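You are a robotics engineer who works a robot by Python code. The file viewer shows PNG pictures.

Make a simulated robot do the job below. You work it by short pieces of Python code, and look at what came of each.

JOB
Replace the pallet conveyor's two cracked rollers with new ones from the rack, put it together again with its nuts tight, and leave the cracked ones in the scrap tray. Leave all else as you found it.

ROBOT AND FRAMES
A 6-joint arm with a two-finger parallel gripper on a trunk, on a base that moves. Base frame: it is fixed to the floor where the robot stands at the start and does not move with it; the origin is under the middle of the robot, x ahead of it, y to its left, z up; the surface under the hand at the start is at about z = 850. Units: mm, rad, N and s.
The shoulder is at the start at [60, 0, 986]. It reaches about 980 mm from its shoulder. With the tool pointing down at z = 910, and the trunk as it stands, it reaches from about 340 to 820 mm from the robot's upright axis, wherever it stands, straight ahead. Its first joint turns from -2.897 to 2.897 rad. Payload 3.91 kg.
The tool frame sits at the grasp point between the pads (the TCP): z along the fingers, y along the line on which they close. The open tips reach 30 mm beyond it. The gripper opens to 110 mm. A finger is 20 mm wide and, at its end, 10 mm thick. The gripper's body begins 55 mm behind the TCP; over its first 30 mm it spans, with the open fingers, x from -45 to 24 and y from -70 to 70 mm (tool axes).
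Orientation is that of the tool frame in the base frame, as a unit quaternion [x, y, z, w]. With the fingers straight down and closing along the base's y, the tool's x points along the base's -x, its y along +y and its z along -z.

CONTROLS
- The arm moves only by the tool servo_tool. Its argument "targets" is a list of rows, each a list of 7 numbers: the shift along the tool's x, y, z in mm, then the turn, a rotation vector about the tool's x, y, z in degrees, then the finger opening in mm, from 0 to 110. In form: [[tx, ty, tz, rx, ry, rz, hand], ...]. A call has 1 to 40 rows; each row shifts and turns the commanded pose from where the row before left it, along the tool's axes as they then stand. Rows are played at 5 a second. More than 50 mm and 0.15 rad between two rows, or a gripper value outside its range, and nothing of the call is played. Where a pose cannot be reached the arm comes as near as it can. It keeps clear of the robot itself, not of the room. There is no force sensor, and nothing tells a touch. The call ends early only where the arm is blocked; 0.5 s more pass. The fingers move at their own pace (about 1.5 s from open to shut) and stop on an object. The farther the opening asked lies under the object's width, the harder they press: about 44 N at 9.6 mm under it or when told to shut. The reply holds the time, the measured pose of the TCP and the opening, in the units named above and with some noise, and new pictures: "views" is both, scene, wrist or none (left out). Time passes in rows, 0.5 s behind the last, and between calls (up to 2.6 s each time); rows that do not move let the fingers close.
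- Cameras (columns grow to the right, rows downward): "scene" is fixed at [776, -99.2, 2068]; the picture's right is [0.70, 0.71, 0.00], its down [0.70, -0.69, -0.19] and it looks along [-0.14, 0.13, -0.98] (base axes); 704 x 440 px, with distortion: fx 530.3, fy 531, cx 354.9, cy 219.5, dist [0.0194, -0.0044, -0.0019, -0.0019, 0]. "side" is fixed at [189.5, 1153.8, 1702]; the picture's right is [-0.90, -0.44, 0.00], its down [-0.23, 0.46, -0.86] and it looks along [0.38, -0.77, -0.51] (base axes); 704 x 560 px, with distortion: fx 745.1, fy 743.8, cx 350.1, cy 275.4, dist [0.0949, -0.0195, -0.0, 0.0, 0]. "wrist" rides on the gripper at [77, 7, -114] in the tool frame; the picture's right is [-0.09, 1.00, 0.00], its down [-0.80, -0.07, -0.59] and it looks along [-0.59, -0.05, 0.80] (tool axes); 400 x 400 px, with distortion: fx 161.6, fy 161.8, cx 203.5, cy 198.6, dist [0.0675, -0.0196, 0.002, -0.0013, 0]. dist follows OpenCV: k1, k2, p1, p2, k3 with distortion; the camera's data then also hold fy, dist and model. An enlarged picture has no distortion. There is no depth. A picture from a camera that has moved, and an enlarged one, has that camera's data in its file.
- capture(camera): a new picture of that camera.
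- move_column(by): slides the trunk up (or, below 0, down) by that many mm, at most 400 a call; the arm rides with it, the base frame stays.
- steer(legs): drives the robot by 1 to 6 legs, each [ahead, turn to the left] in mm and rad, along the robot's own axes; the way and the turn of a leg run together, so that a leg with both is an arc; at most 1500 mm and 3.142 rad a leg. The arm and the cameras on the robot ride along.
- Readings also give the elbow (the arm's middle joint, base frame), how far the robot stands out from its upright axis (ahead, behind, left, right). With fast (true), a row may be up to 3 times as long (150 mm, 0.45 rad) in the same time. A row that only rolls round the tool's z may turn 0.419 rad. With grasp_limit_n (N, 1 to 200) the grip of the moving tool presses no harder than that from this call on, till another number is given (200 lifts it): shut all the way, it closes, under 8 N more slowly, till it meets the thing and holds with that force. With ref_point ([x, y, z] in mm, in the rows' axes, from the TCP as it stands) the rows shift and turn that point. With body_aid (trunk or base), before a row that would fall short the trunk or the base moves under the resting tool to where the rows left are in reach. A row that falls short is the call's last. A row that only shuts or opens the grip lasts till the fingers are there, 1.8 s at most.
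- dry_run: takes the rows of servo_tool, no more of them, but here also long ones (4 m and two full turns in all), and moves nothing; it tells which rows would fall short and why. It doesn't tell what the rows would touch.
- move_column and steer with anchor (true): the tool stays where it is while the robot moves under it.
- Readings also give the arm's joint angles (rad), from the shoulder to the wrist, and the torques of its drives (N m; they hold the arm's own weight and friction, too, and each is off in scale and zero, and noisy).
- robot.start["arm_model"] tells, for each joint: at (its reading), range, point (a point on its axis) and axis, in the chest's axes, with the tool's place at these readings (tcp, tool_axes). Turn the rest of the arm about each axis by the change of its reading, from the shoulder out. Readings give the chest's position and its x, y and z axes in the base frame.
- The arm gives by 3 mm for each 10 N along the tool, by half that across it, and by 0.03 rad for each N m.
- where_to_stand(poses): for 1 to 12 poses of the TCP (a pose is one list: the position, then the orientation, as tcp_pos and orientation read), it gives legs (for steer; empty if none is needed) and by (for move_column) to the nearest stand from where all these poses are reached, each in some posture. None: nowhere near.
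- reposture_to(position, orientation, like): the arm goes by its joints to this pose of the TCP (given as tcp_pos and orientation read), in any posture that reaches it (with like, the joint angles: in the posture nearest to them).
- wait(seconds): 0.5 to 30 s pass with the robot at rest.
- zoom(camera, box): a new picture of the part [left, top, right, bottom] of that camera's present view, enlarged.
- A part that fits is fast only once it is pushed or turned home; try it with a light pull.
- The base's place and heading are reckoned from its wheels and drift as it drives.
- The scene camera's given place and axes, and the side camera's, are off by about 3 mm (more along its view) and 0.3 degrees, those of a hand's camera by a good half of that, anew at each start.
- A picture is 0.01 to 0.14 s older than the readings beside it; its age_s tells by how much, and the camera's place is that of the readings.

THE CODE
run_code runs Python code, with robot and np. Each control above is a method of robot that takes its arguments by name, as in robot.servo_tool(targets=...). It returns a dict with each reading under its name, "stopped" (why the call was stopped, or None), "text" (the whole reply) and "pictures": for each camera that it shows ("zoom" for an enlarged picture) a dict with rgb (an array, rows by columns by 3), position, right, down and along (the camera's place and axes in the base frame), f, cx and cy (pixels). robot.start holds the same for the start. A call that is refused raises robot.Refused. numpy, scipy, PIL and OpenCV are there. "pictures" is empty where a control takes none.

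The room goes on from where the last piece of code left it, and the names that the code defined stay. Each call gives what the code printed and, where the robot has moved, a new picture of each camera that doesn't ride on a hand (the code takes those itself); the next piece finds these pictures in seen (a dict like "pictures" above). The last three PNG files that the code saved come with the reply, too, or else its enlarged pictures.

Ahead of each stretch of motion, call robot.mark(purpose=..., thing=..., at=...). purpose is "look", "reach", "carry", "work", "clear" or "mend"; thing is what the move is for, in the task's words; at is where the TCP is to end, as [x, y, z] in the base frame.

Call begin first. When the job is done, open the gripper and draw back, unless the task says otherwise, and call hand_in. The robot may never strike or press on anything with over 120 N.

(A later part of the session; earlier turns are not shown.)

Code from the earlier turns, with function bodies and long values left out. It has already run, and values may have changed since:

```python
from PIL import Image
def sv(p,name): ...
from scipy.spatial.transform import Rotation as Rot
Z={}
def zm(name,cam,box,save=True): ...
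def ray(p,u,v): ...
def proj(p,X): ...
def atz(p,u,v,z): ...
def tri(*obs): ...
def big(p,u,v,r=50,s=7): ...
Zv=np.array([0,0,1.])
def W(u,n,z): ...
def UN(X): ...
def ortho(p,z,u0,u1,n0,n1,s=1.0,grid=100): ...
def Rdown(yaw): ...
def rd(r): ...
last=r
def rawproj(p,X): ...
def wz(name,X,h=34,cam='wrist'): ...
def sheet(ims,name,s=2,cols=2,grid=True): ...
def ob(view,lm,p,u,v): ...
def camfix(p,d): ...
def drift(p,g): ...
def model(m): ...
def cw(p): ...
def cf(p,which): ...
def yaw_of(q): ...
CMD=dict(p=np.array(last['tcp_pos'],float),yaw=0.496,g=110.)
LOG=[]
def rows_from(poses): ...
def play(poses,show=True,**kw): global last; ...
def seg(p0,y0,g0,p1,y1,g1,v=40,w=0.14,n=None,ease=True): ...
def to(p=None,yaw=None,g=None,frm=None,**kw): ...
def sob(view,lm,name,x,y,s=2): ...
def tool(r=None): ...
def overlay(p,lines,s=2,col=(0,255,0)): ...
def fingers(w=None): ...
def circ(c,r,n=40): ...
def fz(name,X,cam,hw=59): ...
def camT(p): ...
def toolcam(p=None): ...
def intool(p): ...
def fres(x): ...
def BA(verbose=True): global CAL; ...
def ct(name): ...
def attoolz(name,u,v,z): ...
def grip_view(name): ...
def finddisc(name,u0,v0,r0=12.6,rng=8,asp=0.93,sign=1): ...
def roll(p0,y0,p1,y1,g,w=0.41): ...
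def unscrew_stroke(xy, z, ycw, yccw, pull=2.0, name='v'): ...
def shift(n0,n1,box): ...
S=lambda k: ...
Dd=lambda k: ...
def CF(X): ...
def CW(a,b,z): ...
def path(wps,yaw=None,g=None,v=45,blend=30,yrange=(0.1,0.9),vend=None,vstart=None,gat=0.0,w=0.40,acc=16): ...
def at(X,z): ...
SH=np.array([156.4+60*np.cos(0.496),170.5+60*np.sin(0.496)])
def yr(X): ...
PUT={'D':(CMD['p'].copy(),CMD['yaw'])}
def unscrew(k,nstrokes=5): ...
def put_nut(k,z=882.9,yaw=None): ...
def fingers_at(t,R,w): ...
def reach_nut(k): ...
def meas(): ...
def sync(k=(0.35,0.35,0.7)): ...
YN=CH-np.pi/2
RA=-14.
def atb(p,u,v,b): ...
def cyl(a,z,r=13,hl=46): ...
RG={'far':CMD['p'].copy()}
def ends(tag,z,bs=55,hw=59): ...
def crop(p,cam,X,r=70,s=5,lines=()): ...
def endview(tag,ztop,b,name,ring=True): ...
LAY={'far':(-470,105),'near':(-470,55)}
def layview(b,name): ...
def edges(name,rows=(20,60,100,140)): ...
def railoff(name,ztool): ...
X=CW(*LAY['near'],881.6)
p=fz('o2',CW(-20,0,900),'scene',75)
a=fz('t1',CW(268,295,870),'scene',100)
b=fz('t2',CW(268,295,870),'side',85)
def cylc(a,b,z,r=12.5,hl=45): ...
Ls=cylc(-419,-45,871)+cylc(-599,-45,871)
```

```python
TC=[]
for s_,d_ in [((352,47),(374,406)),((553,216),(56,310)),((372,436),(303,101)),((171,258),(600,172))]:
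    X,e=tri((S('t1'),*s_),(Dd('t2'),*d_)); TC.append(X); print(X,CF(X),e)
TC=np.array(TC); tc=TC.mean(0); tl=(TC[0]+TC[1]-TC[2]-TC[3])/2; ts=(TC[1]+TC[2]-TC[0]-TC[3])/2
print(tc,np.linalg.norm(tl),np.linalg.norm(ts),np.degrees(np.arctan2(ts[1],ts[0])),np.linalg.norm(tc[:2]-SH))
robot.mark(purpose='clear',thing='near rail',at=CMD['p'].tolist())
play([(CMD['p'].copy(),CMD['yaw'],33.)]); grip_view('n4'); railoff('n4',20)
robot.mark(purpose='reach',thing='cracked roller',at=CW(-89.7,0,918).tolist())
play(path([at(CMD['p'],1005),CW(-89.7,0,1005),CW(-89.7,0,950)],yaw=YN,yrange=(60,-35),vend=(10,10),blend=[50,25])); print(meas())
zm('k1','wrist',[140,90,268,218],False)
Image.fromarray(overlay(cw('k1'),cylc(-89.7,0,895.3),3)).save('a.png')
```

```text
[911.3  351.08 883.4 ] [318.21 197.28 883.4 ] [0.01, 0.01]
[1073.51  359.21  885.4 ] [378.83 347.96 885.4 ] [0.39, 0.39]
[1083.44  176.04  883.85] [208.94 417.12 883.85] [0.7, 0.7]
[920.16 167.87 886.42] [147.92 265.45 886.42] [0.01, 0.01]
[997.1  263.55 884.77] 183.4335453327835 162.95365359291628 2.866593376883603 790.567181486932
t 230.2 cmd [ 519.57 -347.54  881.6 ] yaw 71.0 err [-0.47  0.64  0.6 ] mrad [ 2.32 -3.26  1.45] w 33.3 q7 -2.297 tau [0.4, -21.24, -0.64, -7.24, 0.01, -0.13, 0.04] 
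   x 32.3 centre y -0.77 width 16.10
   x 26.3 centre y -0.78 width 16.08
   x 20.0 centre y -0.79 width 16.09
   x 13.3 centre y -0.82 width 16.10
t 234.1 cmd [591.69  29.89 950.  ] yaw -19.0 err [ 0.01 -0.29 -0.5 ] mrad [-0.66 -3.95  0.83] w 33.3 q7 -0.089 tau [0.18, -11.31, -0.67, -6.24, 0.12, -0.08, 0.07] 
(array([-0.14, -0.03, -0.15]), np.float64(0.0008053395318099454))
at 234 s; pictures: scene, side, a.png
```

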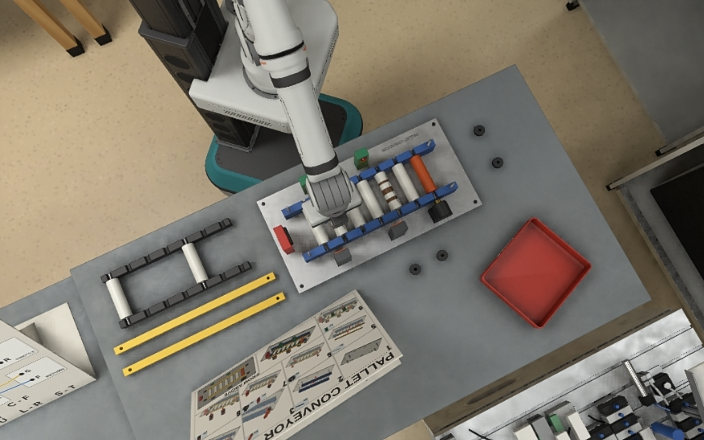

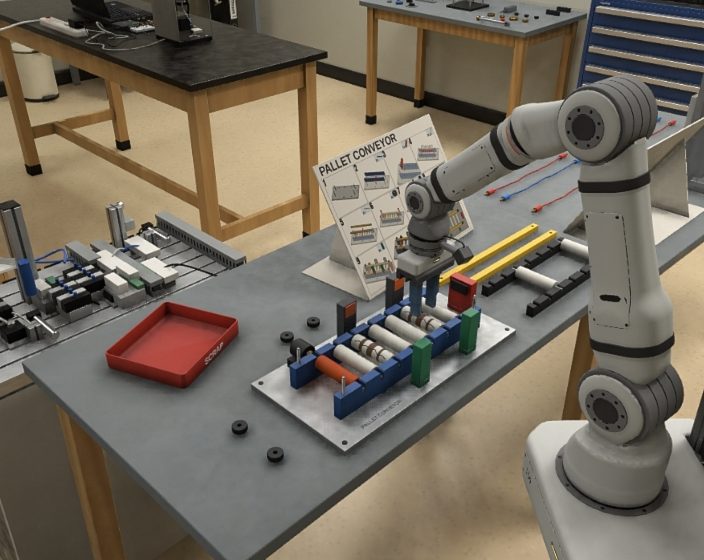

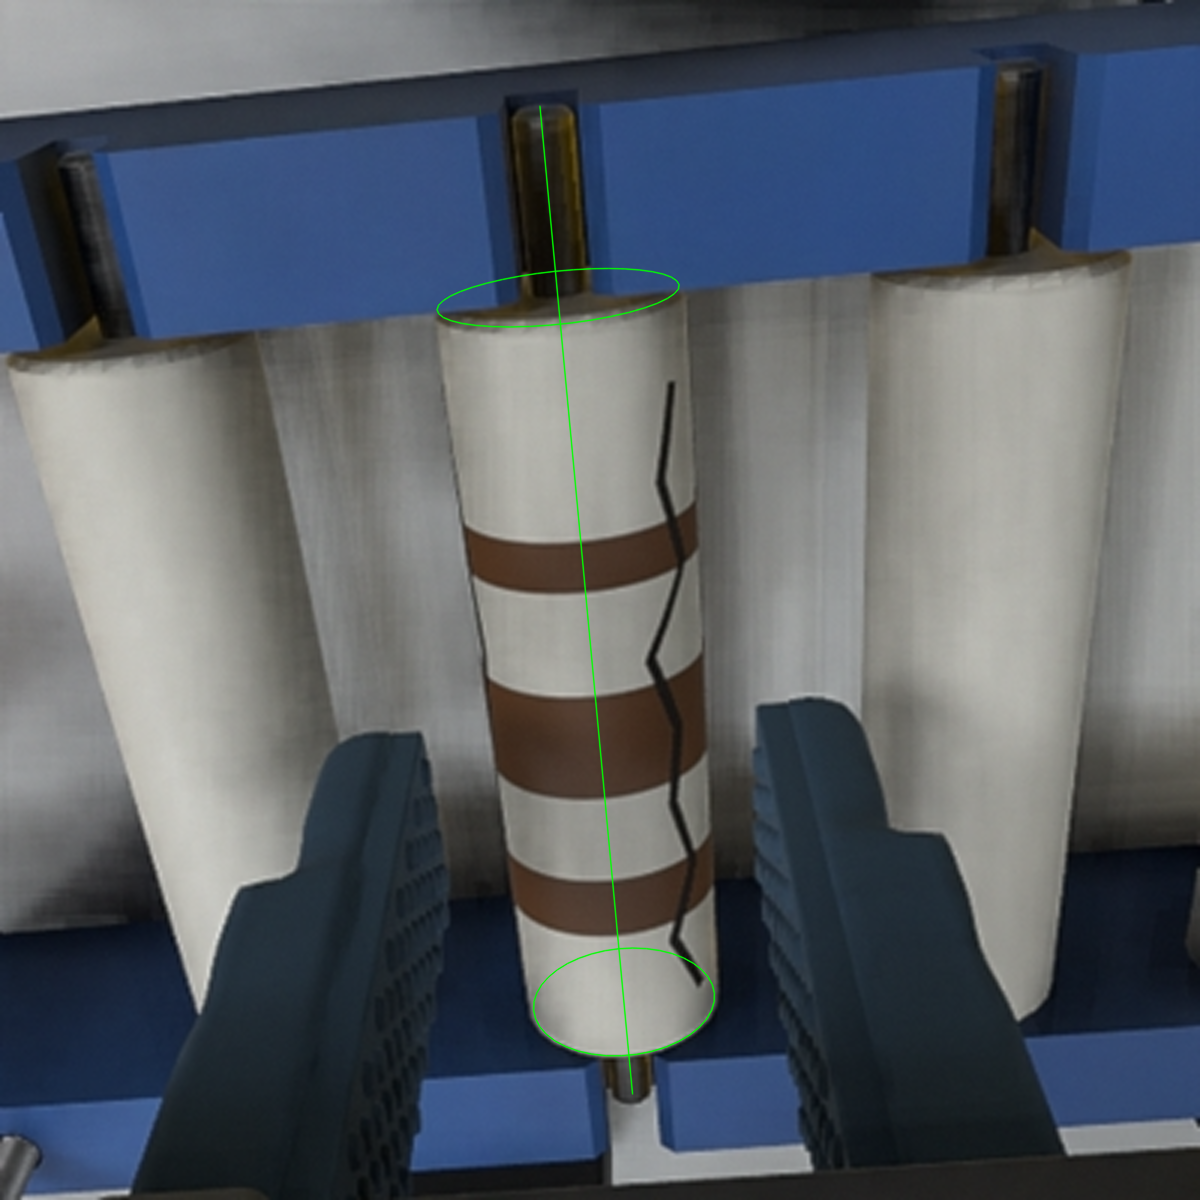

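```python
CMD['tilt']=0.
def Rt(y,t): return Rdown(y)@Rot.from_rotvec([t,0,0]).as_matrix()
def rows_from(poses):
    p,R=CMD['p'].copy(),Rt(CMD['yaw'],CMD['tilt']); rows=[]
    for q in poses:
        R2=Rt(q[1],q[3] if len(q)>3 else 0.); rv=np.degrees(Rot.from_matrix(R.T@R2).as_rotvec()); rv[np.abs(rv)<1e-7]=0
        rows.append([*map(float,R.T@(q[0]-p)),*map(float,rv),float(q[2])]); p,R=q[0],R2
    return rows
def play(poses,show=True,**kw):
    global last
    for i in range(0,len(poses),40):
        ch=poses[i:i+40]
        r=robot.servo_tool(targets=rows_from(ch),**kw); last=r
        CMD.update(p=np.array(ch[-1][0],float),yaw=ch[-1][1],g=ch[-1][2],tilt=ch[-1][3] if len(ch[-1])>3 else 0.)
        e=np.array(r['tcp_pos'])-CMD['p']; er=Rot.from_matrix(Rot.from_quat(r['orientation']).as_matrix()@Rt(CMD['yaw'],CMD['tilt']).T).as_rotvec()*1e3
        LOG.append((r['time'],CMD['p'].copy(),CMD['yaw'],e,er,r['joint angles'],r['joint torques'],r['gripper_width']))
        if show: print('t',r['time'],'cmd',CMD['p'],'yaw %.1f'%np.degrees(CMD['yaw']),'err',e,'mrad',er,'w',r['gripper_width'],'q7',r['joint angles'][-1],'tau',r['joint torques'],r['stopped'] or '')
        if r['stopped']: print(r['text']); raise RuntimeError('stopped')
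    return r
def with_tilt(po,t0,t1,i0,i1):
    n=len(po); i1=i1 if i1>0 else n+i1
    return [(q[0],q[1],q[2],t0+(t1-t0)*float(np.clip((i-i0+1)/(i1-i0+1),0,1))) for i,q in enumerate(po)]
X=CW(-89.6,0,919.8)
play(to(X,v=12)+[(X,CMD['yaw'],0.)]); print(meas()); zm('k2','wrist',[140,70,268,198],False); SEAT1=CMD['p']+meas()[0]
YT=np.radians(2.87-90); tsd=ts/np.linalg.norm(ts); tsd[2]=0; TL=np.radians(-15)
T1=at(tc+tsd*2,865.5)-Rt(YT,TL)@[0,0,24.5]; print(T1)
po=path([at(CMD['p'],1003),at(CW(110,130,0),1003),at(T1,945),T1],yaw=YT,yrange=(60,-70),vstart=(22,10),vend=(12,6),blend=[35,60,28],w=0.125)
po=with_tilt(po,0,TL,6,-5)
for q in po: print(CF(q[0]),round(np.degrees(q[1])),round(np.degrees(q[3])))
print(robot.dry_run(targets=rows_from(po))['text'])
sheet([Z['k2']],'a.png')
```

```text
t 235.7 cmd [591.73  29.98 919.8 ] yaw -19.0 err [-0.33  1.02  1.4 ] mrad [-0.33 -1.97  0.83] w 24.7 q7 -0.089 tau [0.56, -10.95, -0.57, -6.37, 0.0, 0.05, 0.06] 
(array([-0.34,  0.92,  0.84]), np.float64(0.0011257285033168252))
[992.77 263.33 889.17]
[-89.6   -0.   929.23] -19 0
[-89.6   -0.   939.18] -19 0
[-89.6   -0.   954.01] -19 0
[-87.53   1.35 984.04] -19 0
[ -57.81   20.7  1003.  ] -24 0
[ -20.32   45.12 1003.  ] -30 0
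[  17.1    69.49 1003.  ] -37 -2
[  52.67   92.66 1003.  ] -44 -3
[  86.11  115.82 1001.92] -51 -5
[116.88 141.54 997.47] -58 -7
[145.36 170.35 989.43] -65 -8
[173.41 202.21 978.78] -73 -10
[202.04 234.81 967.85] -79 -12
[230.67 267.41 956.91] -84 -13
[256.52 296.85 941.28] -87 -15
[261.86 302.93 914.09] -87 -15
[261.86 302.93 900.8 ] -87 -15
[261.86 302.93 894.83] -87 -15
[261.86 302.93 889.17] -87 -15
every row is in reach
at 236 s; pictures: scene, side, a.png
```

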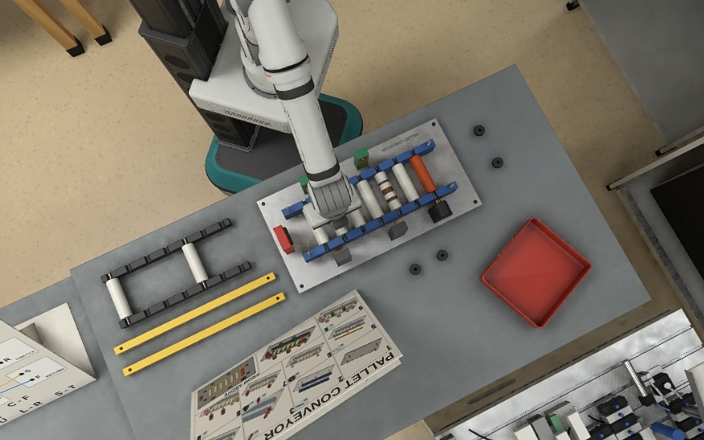

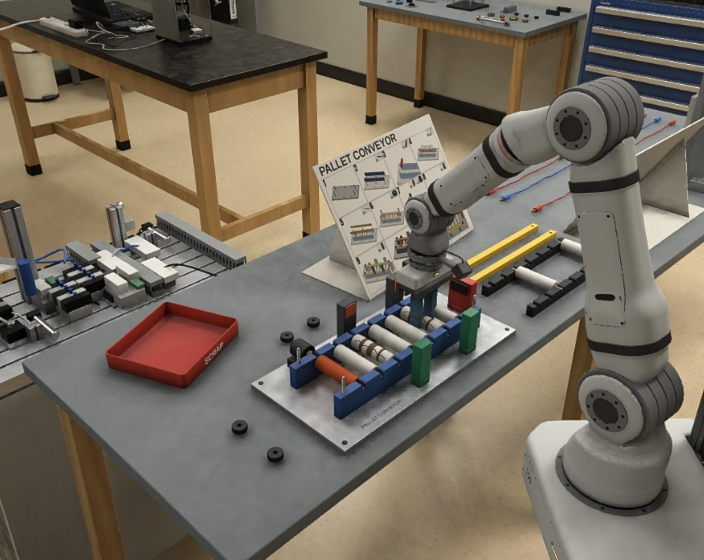

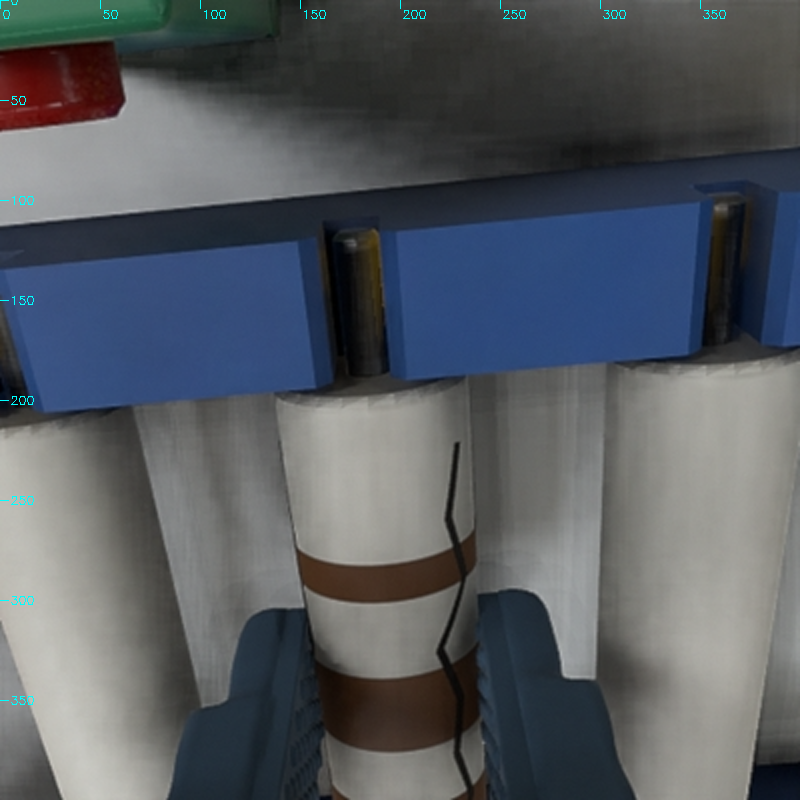

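```python
robot.mark(purpose='carry',thing='cracked roller',at=T1.tolist())
play(po)
t,R=tool(); c=t+R@[0,0,25]
p=fz('x',c,'side',70); Image.fromarray(overlay(p,fingers())).save('a.png'); print(c)
zm('k3','wrist',[140,70,268,198],False); sheet([Z['k3']],'b.png',s=1)
```

```text
t 239.8 cmd [992.77 263.33 889.17] yaw -87.1 err [0.83 0.27 3.13] mrad [-0.8  -2.2  -0.26] w 24.6 q7 1.609 tau [1.1, -24.81, -0.83, -7.85, 0.05, -0.36, 0.05] 
[1000.12  263.9   868.17]
at 240 s; pictures: scene, side, a.png, b.png
```

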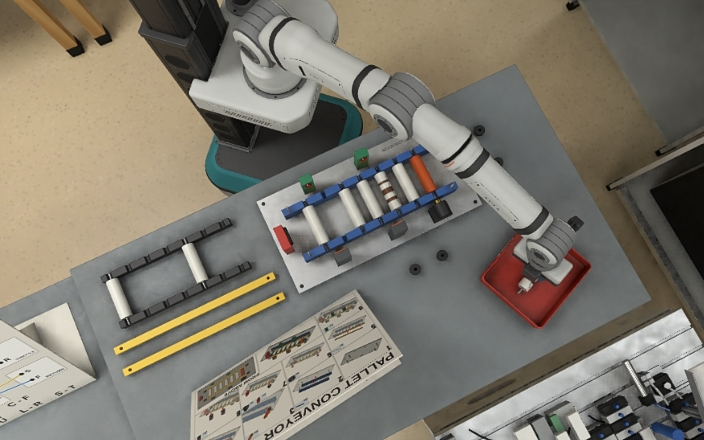

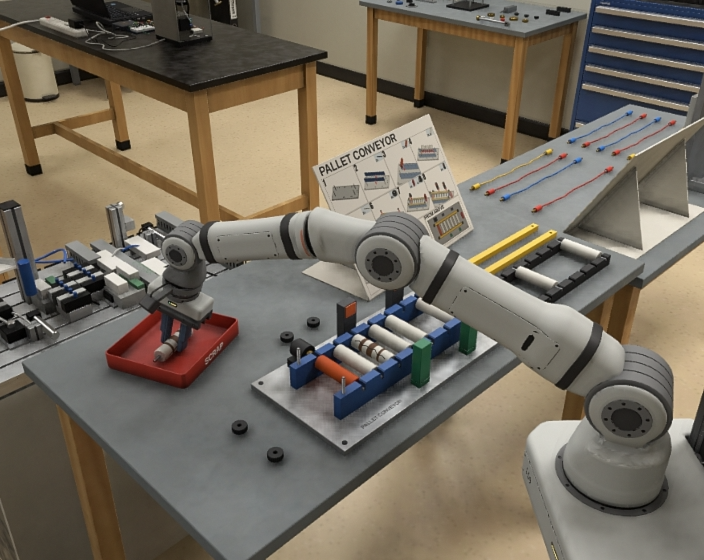

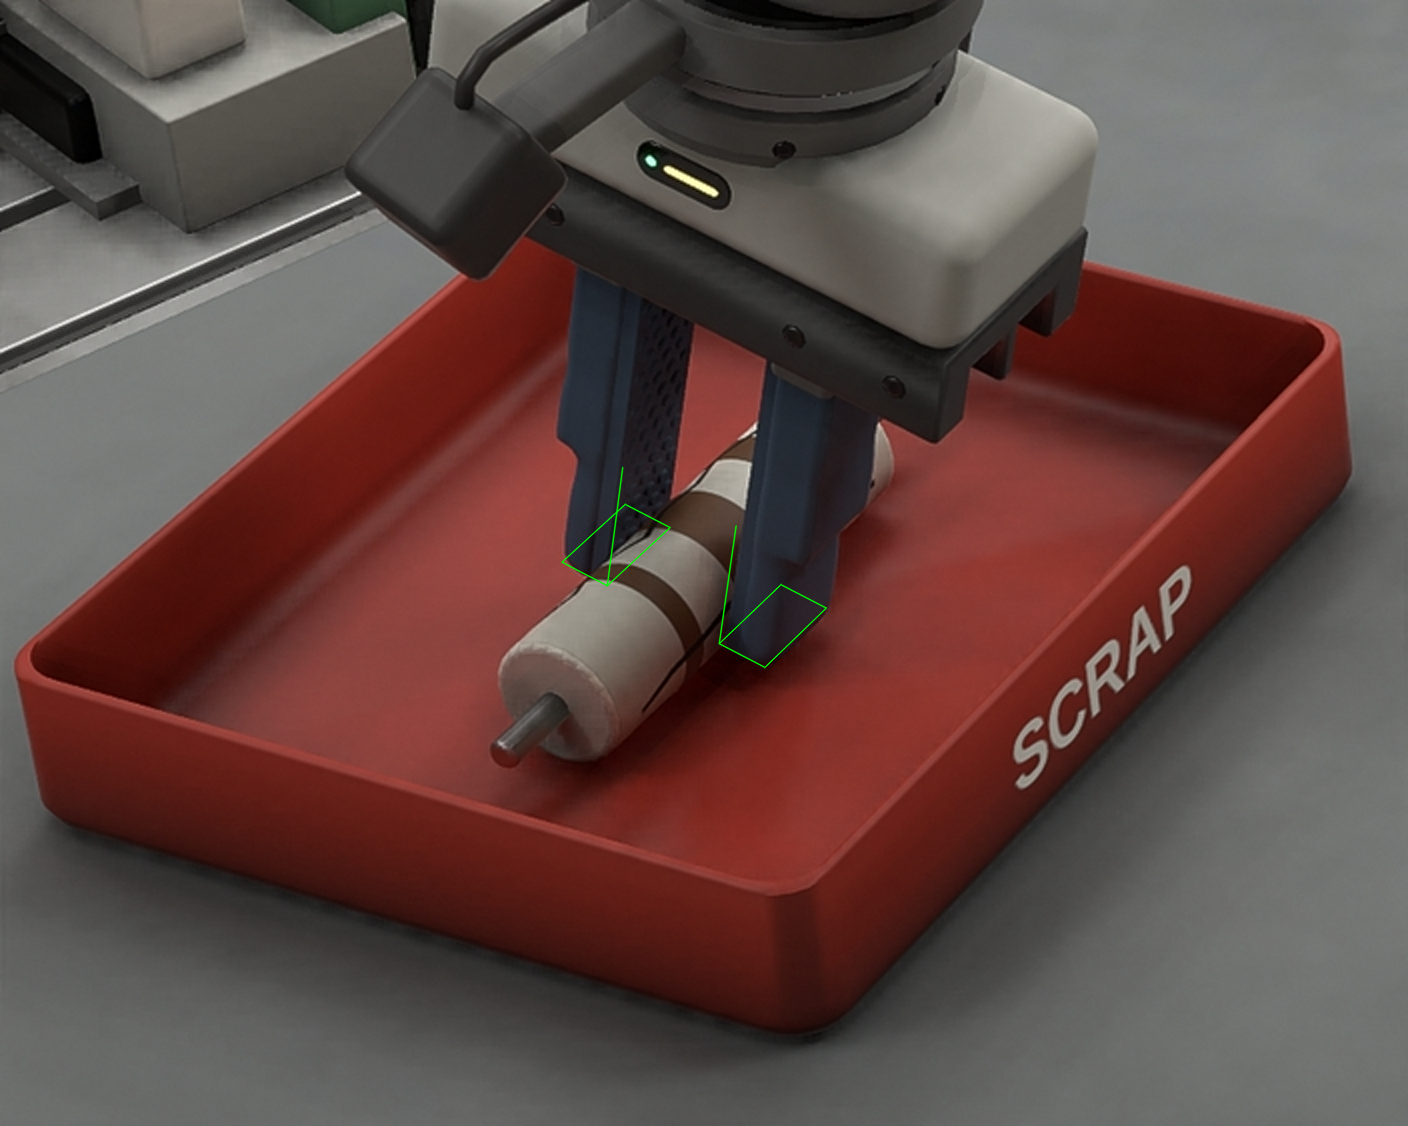

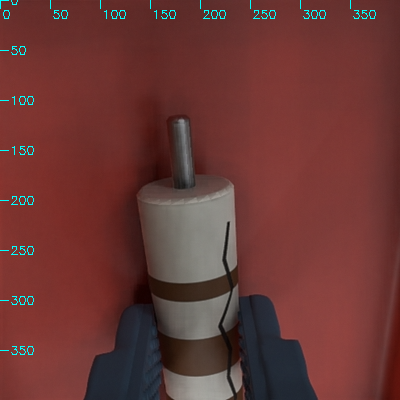

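```python
X=CMD['p']+[0,0,-1.5]
play([(X,YT,0.,TL),(X,YT,0.,TL)]); 
robot.mark(purpose='clear',thing='cracked roller',at=X.tolist())
play([(X,YT,34.,TL)])
robot.mark(purpose='reach',thing='cracked roller',at=CW(45.3,0,920).tolist())
up=X-Rt(YT,TL)@[0,0,62]
po=path([up,CW(120,130,1000),CW(45.3,0,1000),CW(45.3,0,950)],yaw=YN,yrange=(60,-35),vend=(10,10),vstart=(15,12),blend=[30,60,25],w=0.125)
po=with_tilt(po,TL,0,3,-5)
print(robot.dry_run(targets=rows_from(po))['text'])
play(po); print(meas())
zm('k4','wrist',[140,90,268,218],False)
Image.fromarray(overlay(cw('k4'),cylc(45.3,0,895.3,13),2)).save('a.png')
```

```text
t 240.2 cmd [992.77 263.33 887.67] yaw -87.1 err [0.73 0.07 4.53] mrad [-2.16 -3.64 -0.45] w 24.6 q7 1.609 tau [0.37, -23.61, -0.86, -7.09, 0.1, -0.3, 0.03] 
t 241.0 cmd [992.77 263.33 887.67] yaw -87.1 err [-0.67  0.97  2.03] mrad [-0.8  -2.2  -0.26] w 33.8 q7 1.609 tau [0.56, -22.99, -0.4, -7.28, 0.05, -0.3, 0.0] 
every row is in reach
t 244.6 cmd [635.75 157.5  950.  ] yaw -19.0 err [-0.25  0.3   0.4 ] mrad [-3.94  0.66 -3.11] w 33.8 q7 0.239 tau [0.2, -11.57, -0.96, -6.6, 0.02, -0.15, 0.08] 
(array([0.08, 0.42, 0.23]), np.float64(-0.0027713414161927297))
at 245 s; pictures: scene, side, a.png
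```

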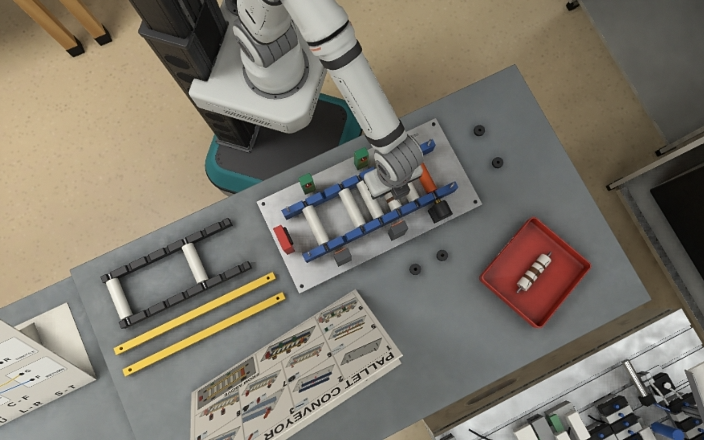

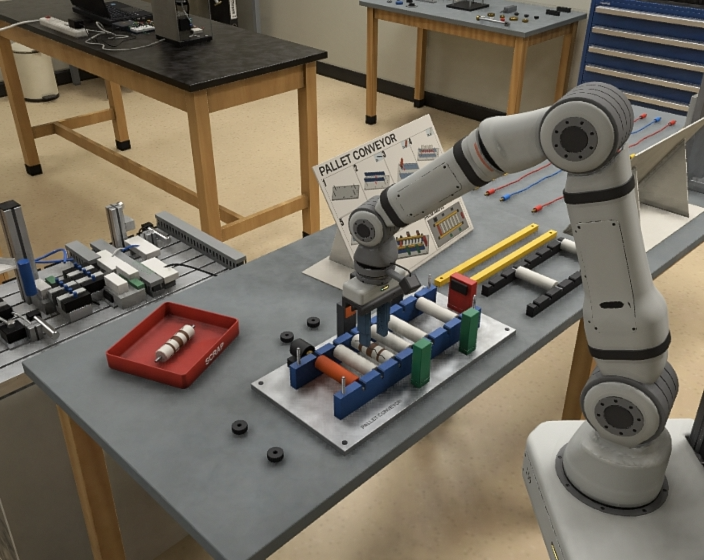

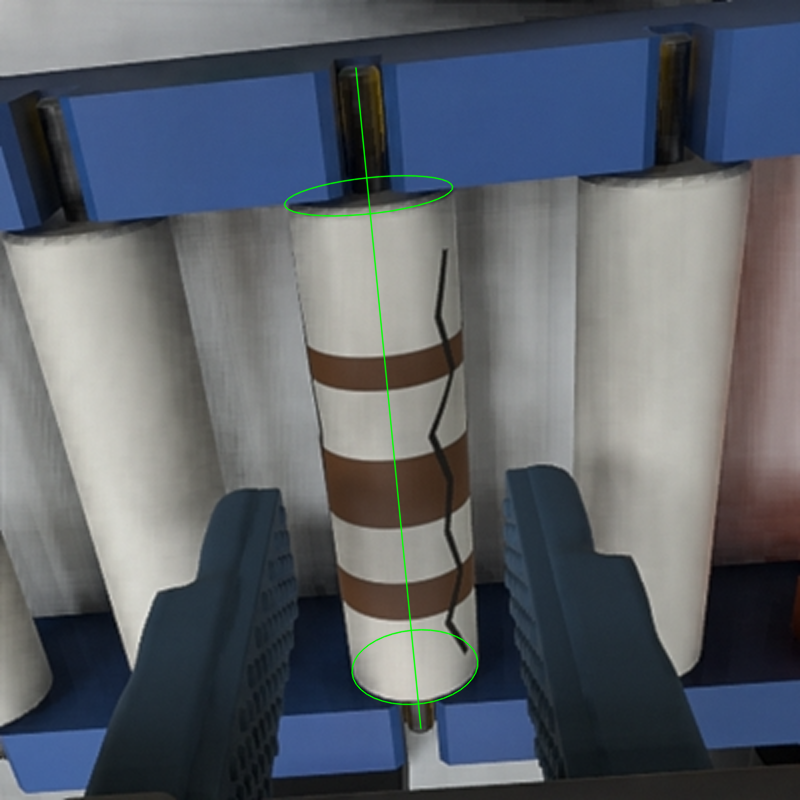

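```python
a=fz('t3',CW(268,295,870),'scene',100)
rim=[np.vstack([TC,TC[:1]])]
tld=np.array([-tsd[1],tsd[0],0])
def cylw(c,ax,r=13,hl=45):
    s=np.array([-ax[1],ax[0],0]); t=np.linspace(0,2*np.pi,40)
    return [np.array([c+ax*h+s*r*np.cos(x)+Zv*r*np.sin(x) for x in t]) for h in(-hl,hl)]+[np.array([c-ax*62,c+ax*62])]
Image.fromarray(overlay(a,rim+cylw(at(tc,868),tld)+cylw(at(tc-tsd*43,868),tld))).save('a.png')
X=CW(45.6,0,919.8)
play(to(X,v=12)+[(X,CMD['yaw'],0.)]); print(meas()); zm('k5','wrist',[140,70,268,198],False); SEAT2=CMD['p']+meas()[0]; sheet([Z['k2'],Z['k5']],'b.png')
```

```text
t 246.5 cmd [635.85 157.78 919.8 ] yaw -19.0 err [ 1.05 -0.18  0.4 ] mrad [-5.92  0.99 -3.11] w 24.5 q7 0.243 tau [-0.41, -11.7, -0.69, -6.3, 0.27, -0.11, 0.09] 
(array([0.48, 0.56, 0.64]), np.float64(-0.0028215180656561145))
at 247 s; pictures: scene, side, a.png, b.png
```

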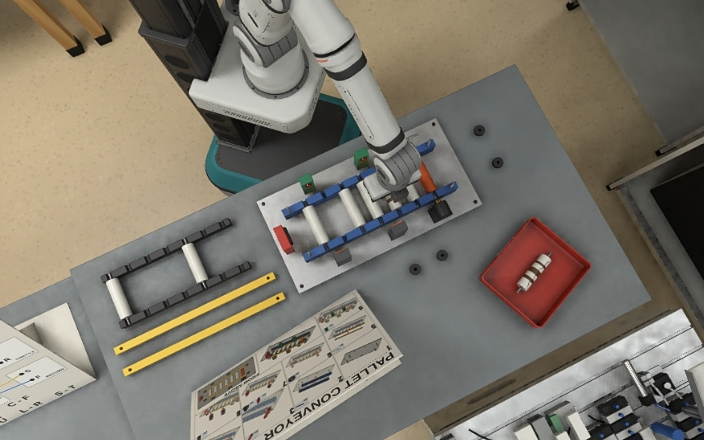

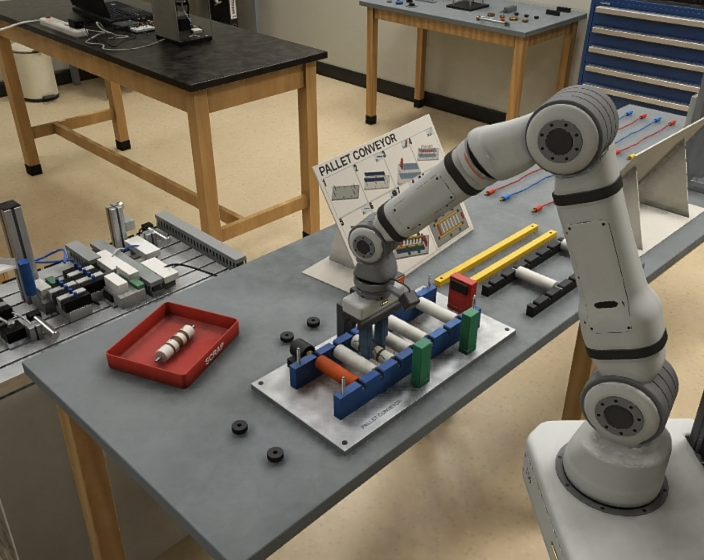

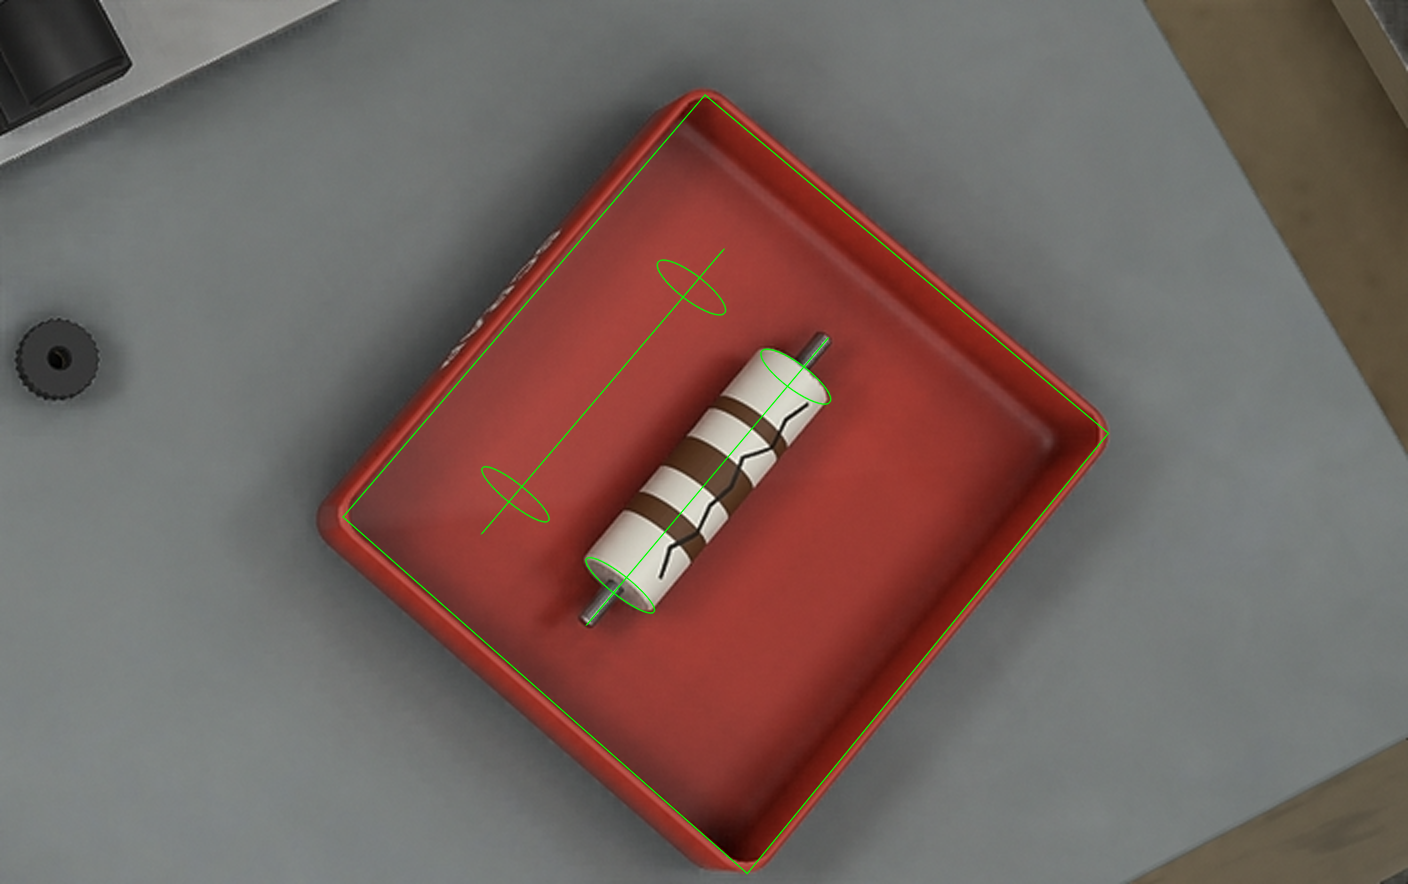

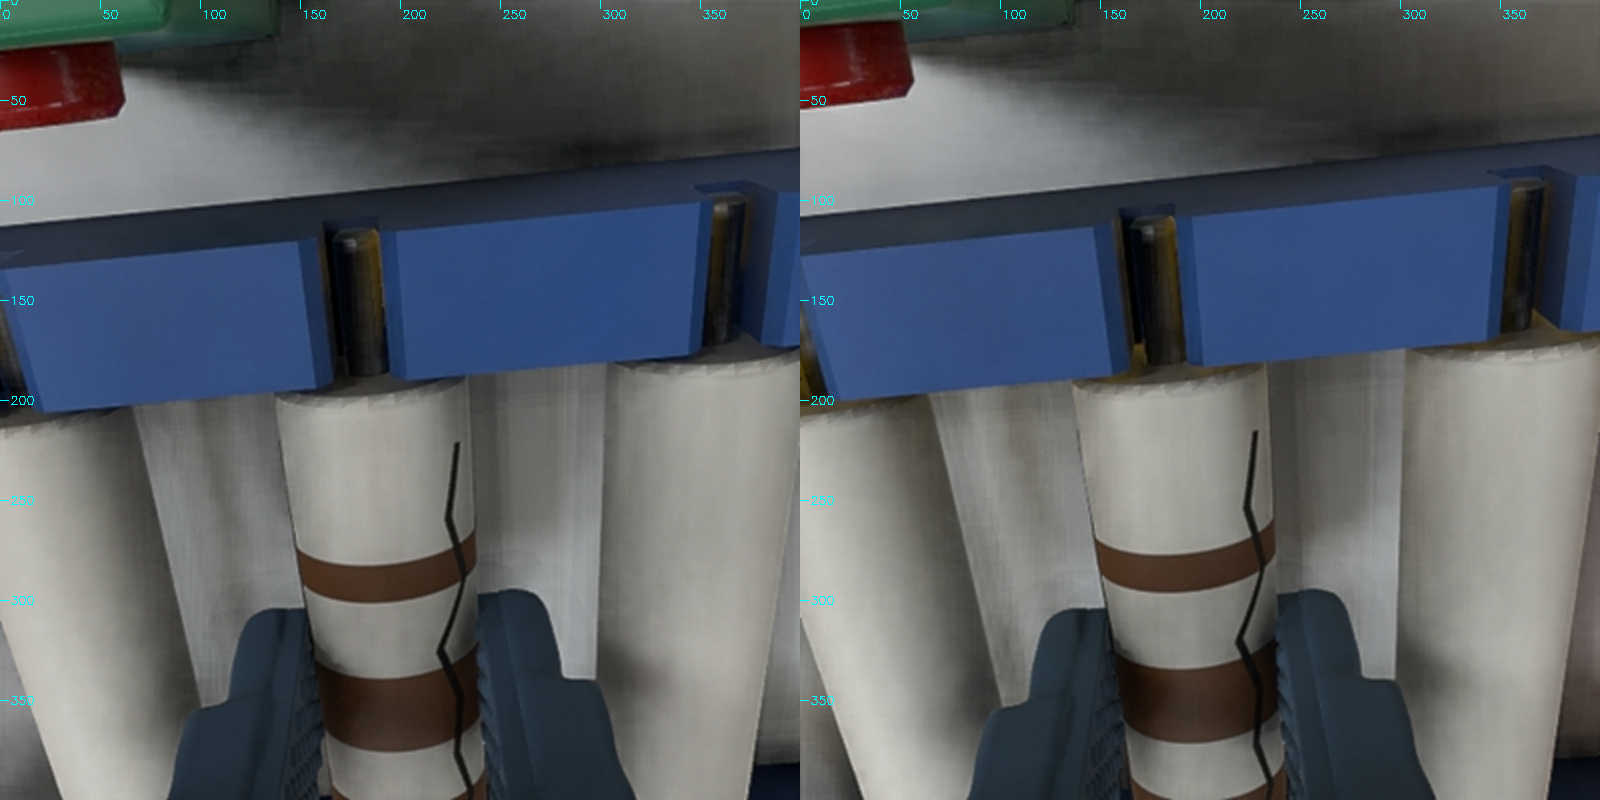

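```python
T2=at(tc-tsd*42,892.8)
po=path([at(CMD['p'],1000),CW(135,130,1000),at(T2,937),T2],yaw=YT,yrange=(60,-50),vstart=(22,10),vend=(12,6),blend=[35,50,22])
print(robot.dry_run(targets=rows_from(po))['text'])
robot.mark(purpose='carry',thing='cracked roller',at=T2.tolist())
play(po)
t,R=tool(); c=t+R@[0,0,25]
p=fz('x',c,'side',70); Image.fromarray(overlay(p,fingers(),1)).save('a.png'); print(c)
```

```text
every row is in reach
t 250.4 cmd [955.15 261.45 892.8 ] yaw -87.1 err [-0.25  0.65 -1.7 ] mrad [ 2.9  -2.76  2.27] w 24.5 q7 1.602 tau [0.61, -26.8, -0.47, -8.22, 0.2, -0.22, -0.03] 
[954.97 262.17 866.1 ]
at 250 s; pictures: scene, side, a.png
```

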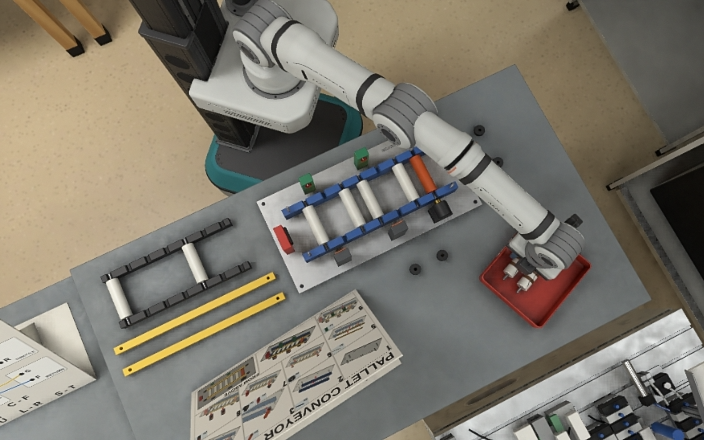

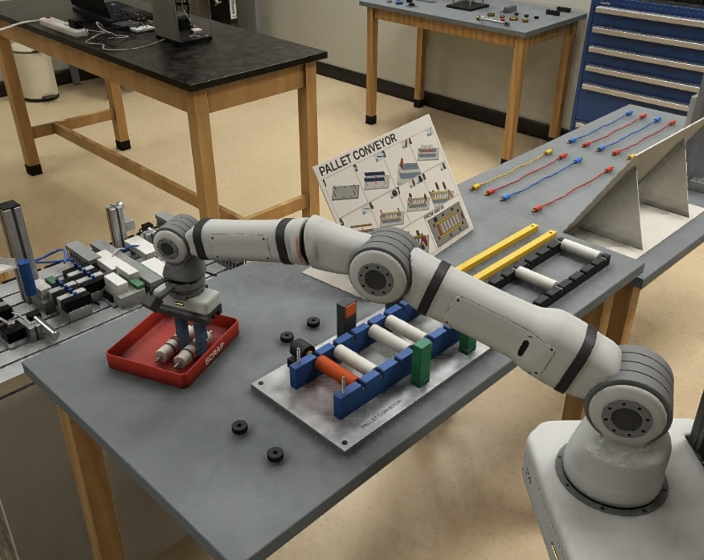

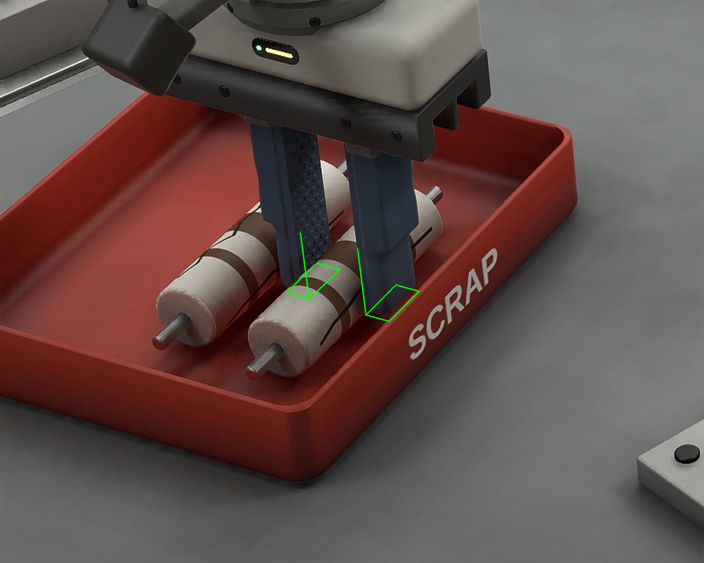

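```python
robot.mark(purpose='clear',thing='cracked roller',at=CMD['p'].tolist())
play([(CMD['p'].copy(),CMD['yaw'],32.5)])
R1=(-414.5,-45.)
robot.mark(purpose='reach',thing='new roller',at=CW(*R1,894).tolist())
po=path([at(CMD['p'],937),CW(125,120,1000),CW(*R1,1000),CW(*R1,926)],yaw=YN,g=36,gat=120,yrange=(60,-100),vstart=(15,12),vend=(10,10),blend=[20,50,40])
print(robot.dry_run(targets=rows_from(po))['text'])
play(po); print(meas())
zm('k6','wrist',[140,90,268,218],False)
Image.fromarray(overlay(cw('k6'),cylc(*R1,869.5,13),3)).save('a.png')
```

```text
t 251.1 cmd [955.15 261.45 892.8 ] yaw -87.1 err [0.45 1.75 1.2 ] mrad [ 2.9  -2.76  0.82] w 32.5 q7 1.602 tau [0.56, -25.83, -0.72, -7.97, 0.06, -0.13, -0.01] 
every row is in reach
t 256.2 cmd [ 443.16 -262.44  926.  ] yaw -19.0 err [0.14 1.34 0.6 ] mrad [ 1.64 -2.3  -1.14] w 35.4 q7 -0.777 tau [0.68, -16.03, -0.88, -6.55, 0.08, -0.07, 0.04] 
(array([-0.3 ,  1.43,  0.34]), np.float64(-0.0007944014084313444))
at 256 s; pictures: scene, side, a.png
```

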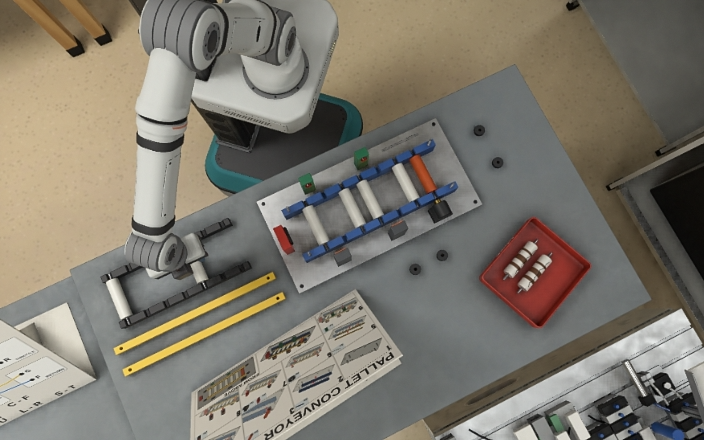

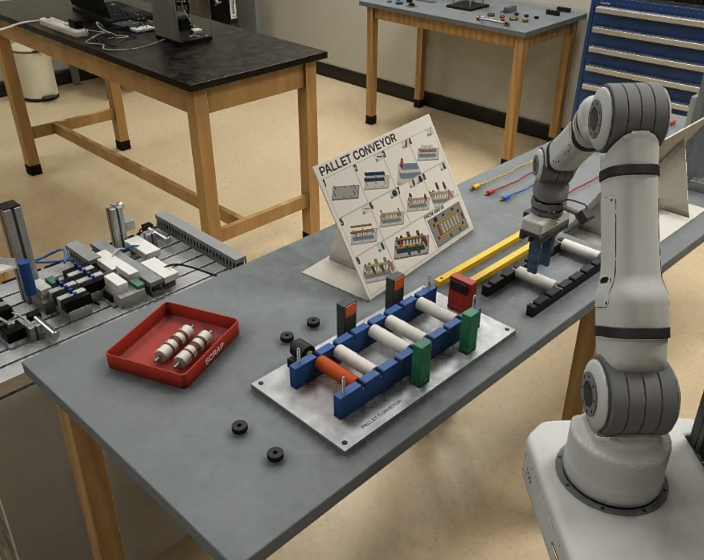

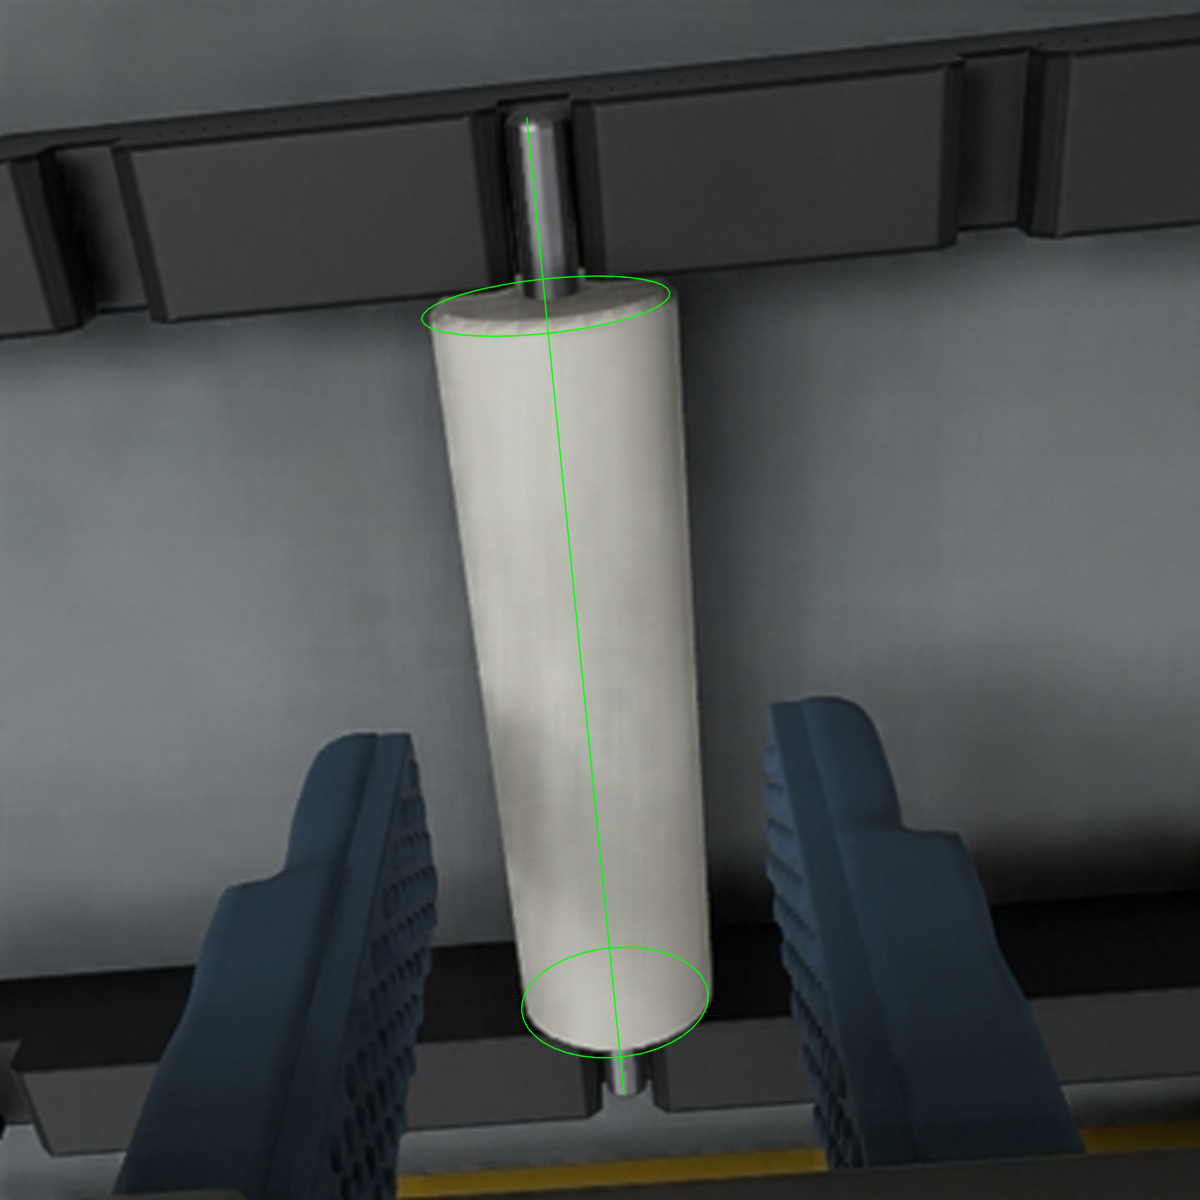

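```python
e1=attoolz('k6',537/3,115/3,56.8); e2=attoolz('k6',625/3,1092/3,56.8); print(e1,e2)
X=at(CMD['p'],893.8)+Rdown(CMD['yaw'])@np.array([0.,(e1[1]+e2[1])/2,0])
play(to(X,v=12)+[(X,CMD['yaw'],0.)]); print(meas()); zm('k7','wrist',[140,70,268,198],False)
robot.mark(purpose='carry',thing='new roller',at=CW(-89.7,0,919.8).tolist())
play(path([at(CMD['p'],1000),CW(-89.7,0,1000),CW(-89.7,0,942)],vstart=(14,10),vend=(10,8),blend=[45,25])); print(meas())
zm('k8','wrist',[140,70,268,198],False); zm('k8b','wrist',[140,90,268,218],False)
sheet([Z['k7'],Z['k8'],Z['k2'],Z['k8b']],'b.png')
```

```text
[60.78 -0.31 56.8 ] [-63.3   -1.02  56.8 ]
t 258.1 cmd [ 442.94 -263.07  893.8 ] yaw -19.0 err [-0.14  0.47  1.1 ] mrad [ 1.64 -2.3  -1.14] w 24.4 q7 -0.777 tau [0.32, -16.47, -0.72, -6.32, 0.04, -0.09, 0.05] 
(array([-0.79,  0.52,  0.67]), np.float64(-0.0008620494272626456))
t 261.6 cmd [591.69  29.89 942.  ] yaw -19.0 err [-0.29  1.31  1.3 ] mrad [-0.33 -1.97 -1.14] w 24.5 q7 -0.087 tau [0.36, -11.23, -0.67, -6.93, 0.02, -0.07, -0.03] 
(array([-0.84,  1.49,  0.39]), np.float64(-0.0009544318738869961))
at 262 s; pictures: scene, side, b.png
```

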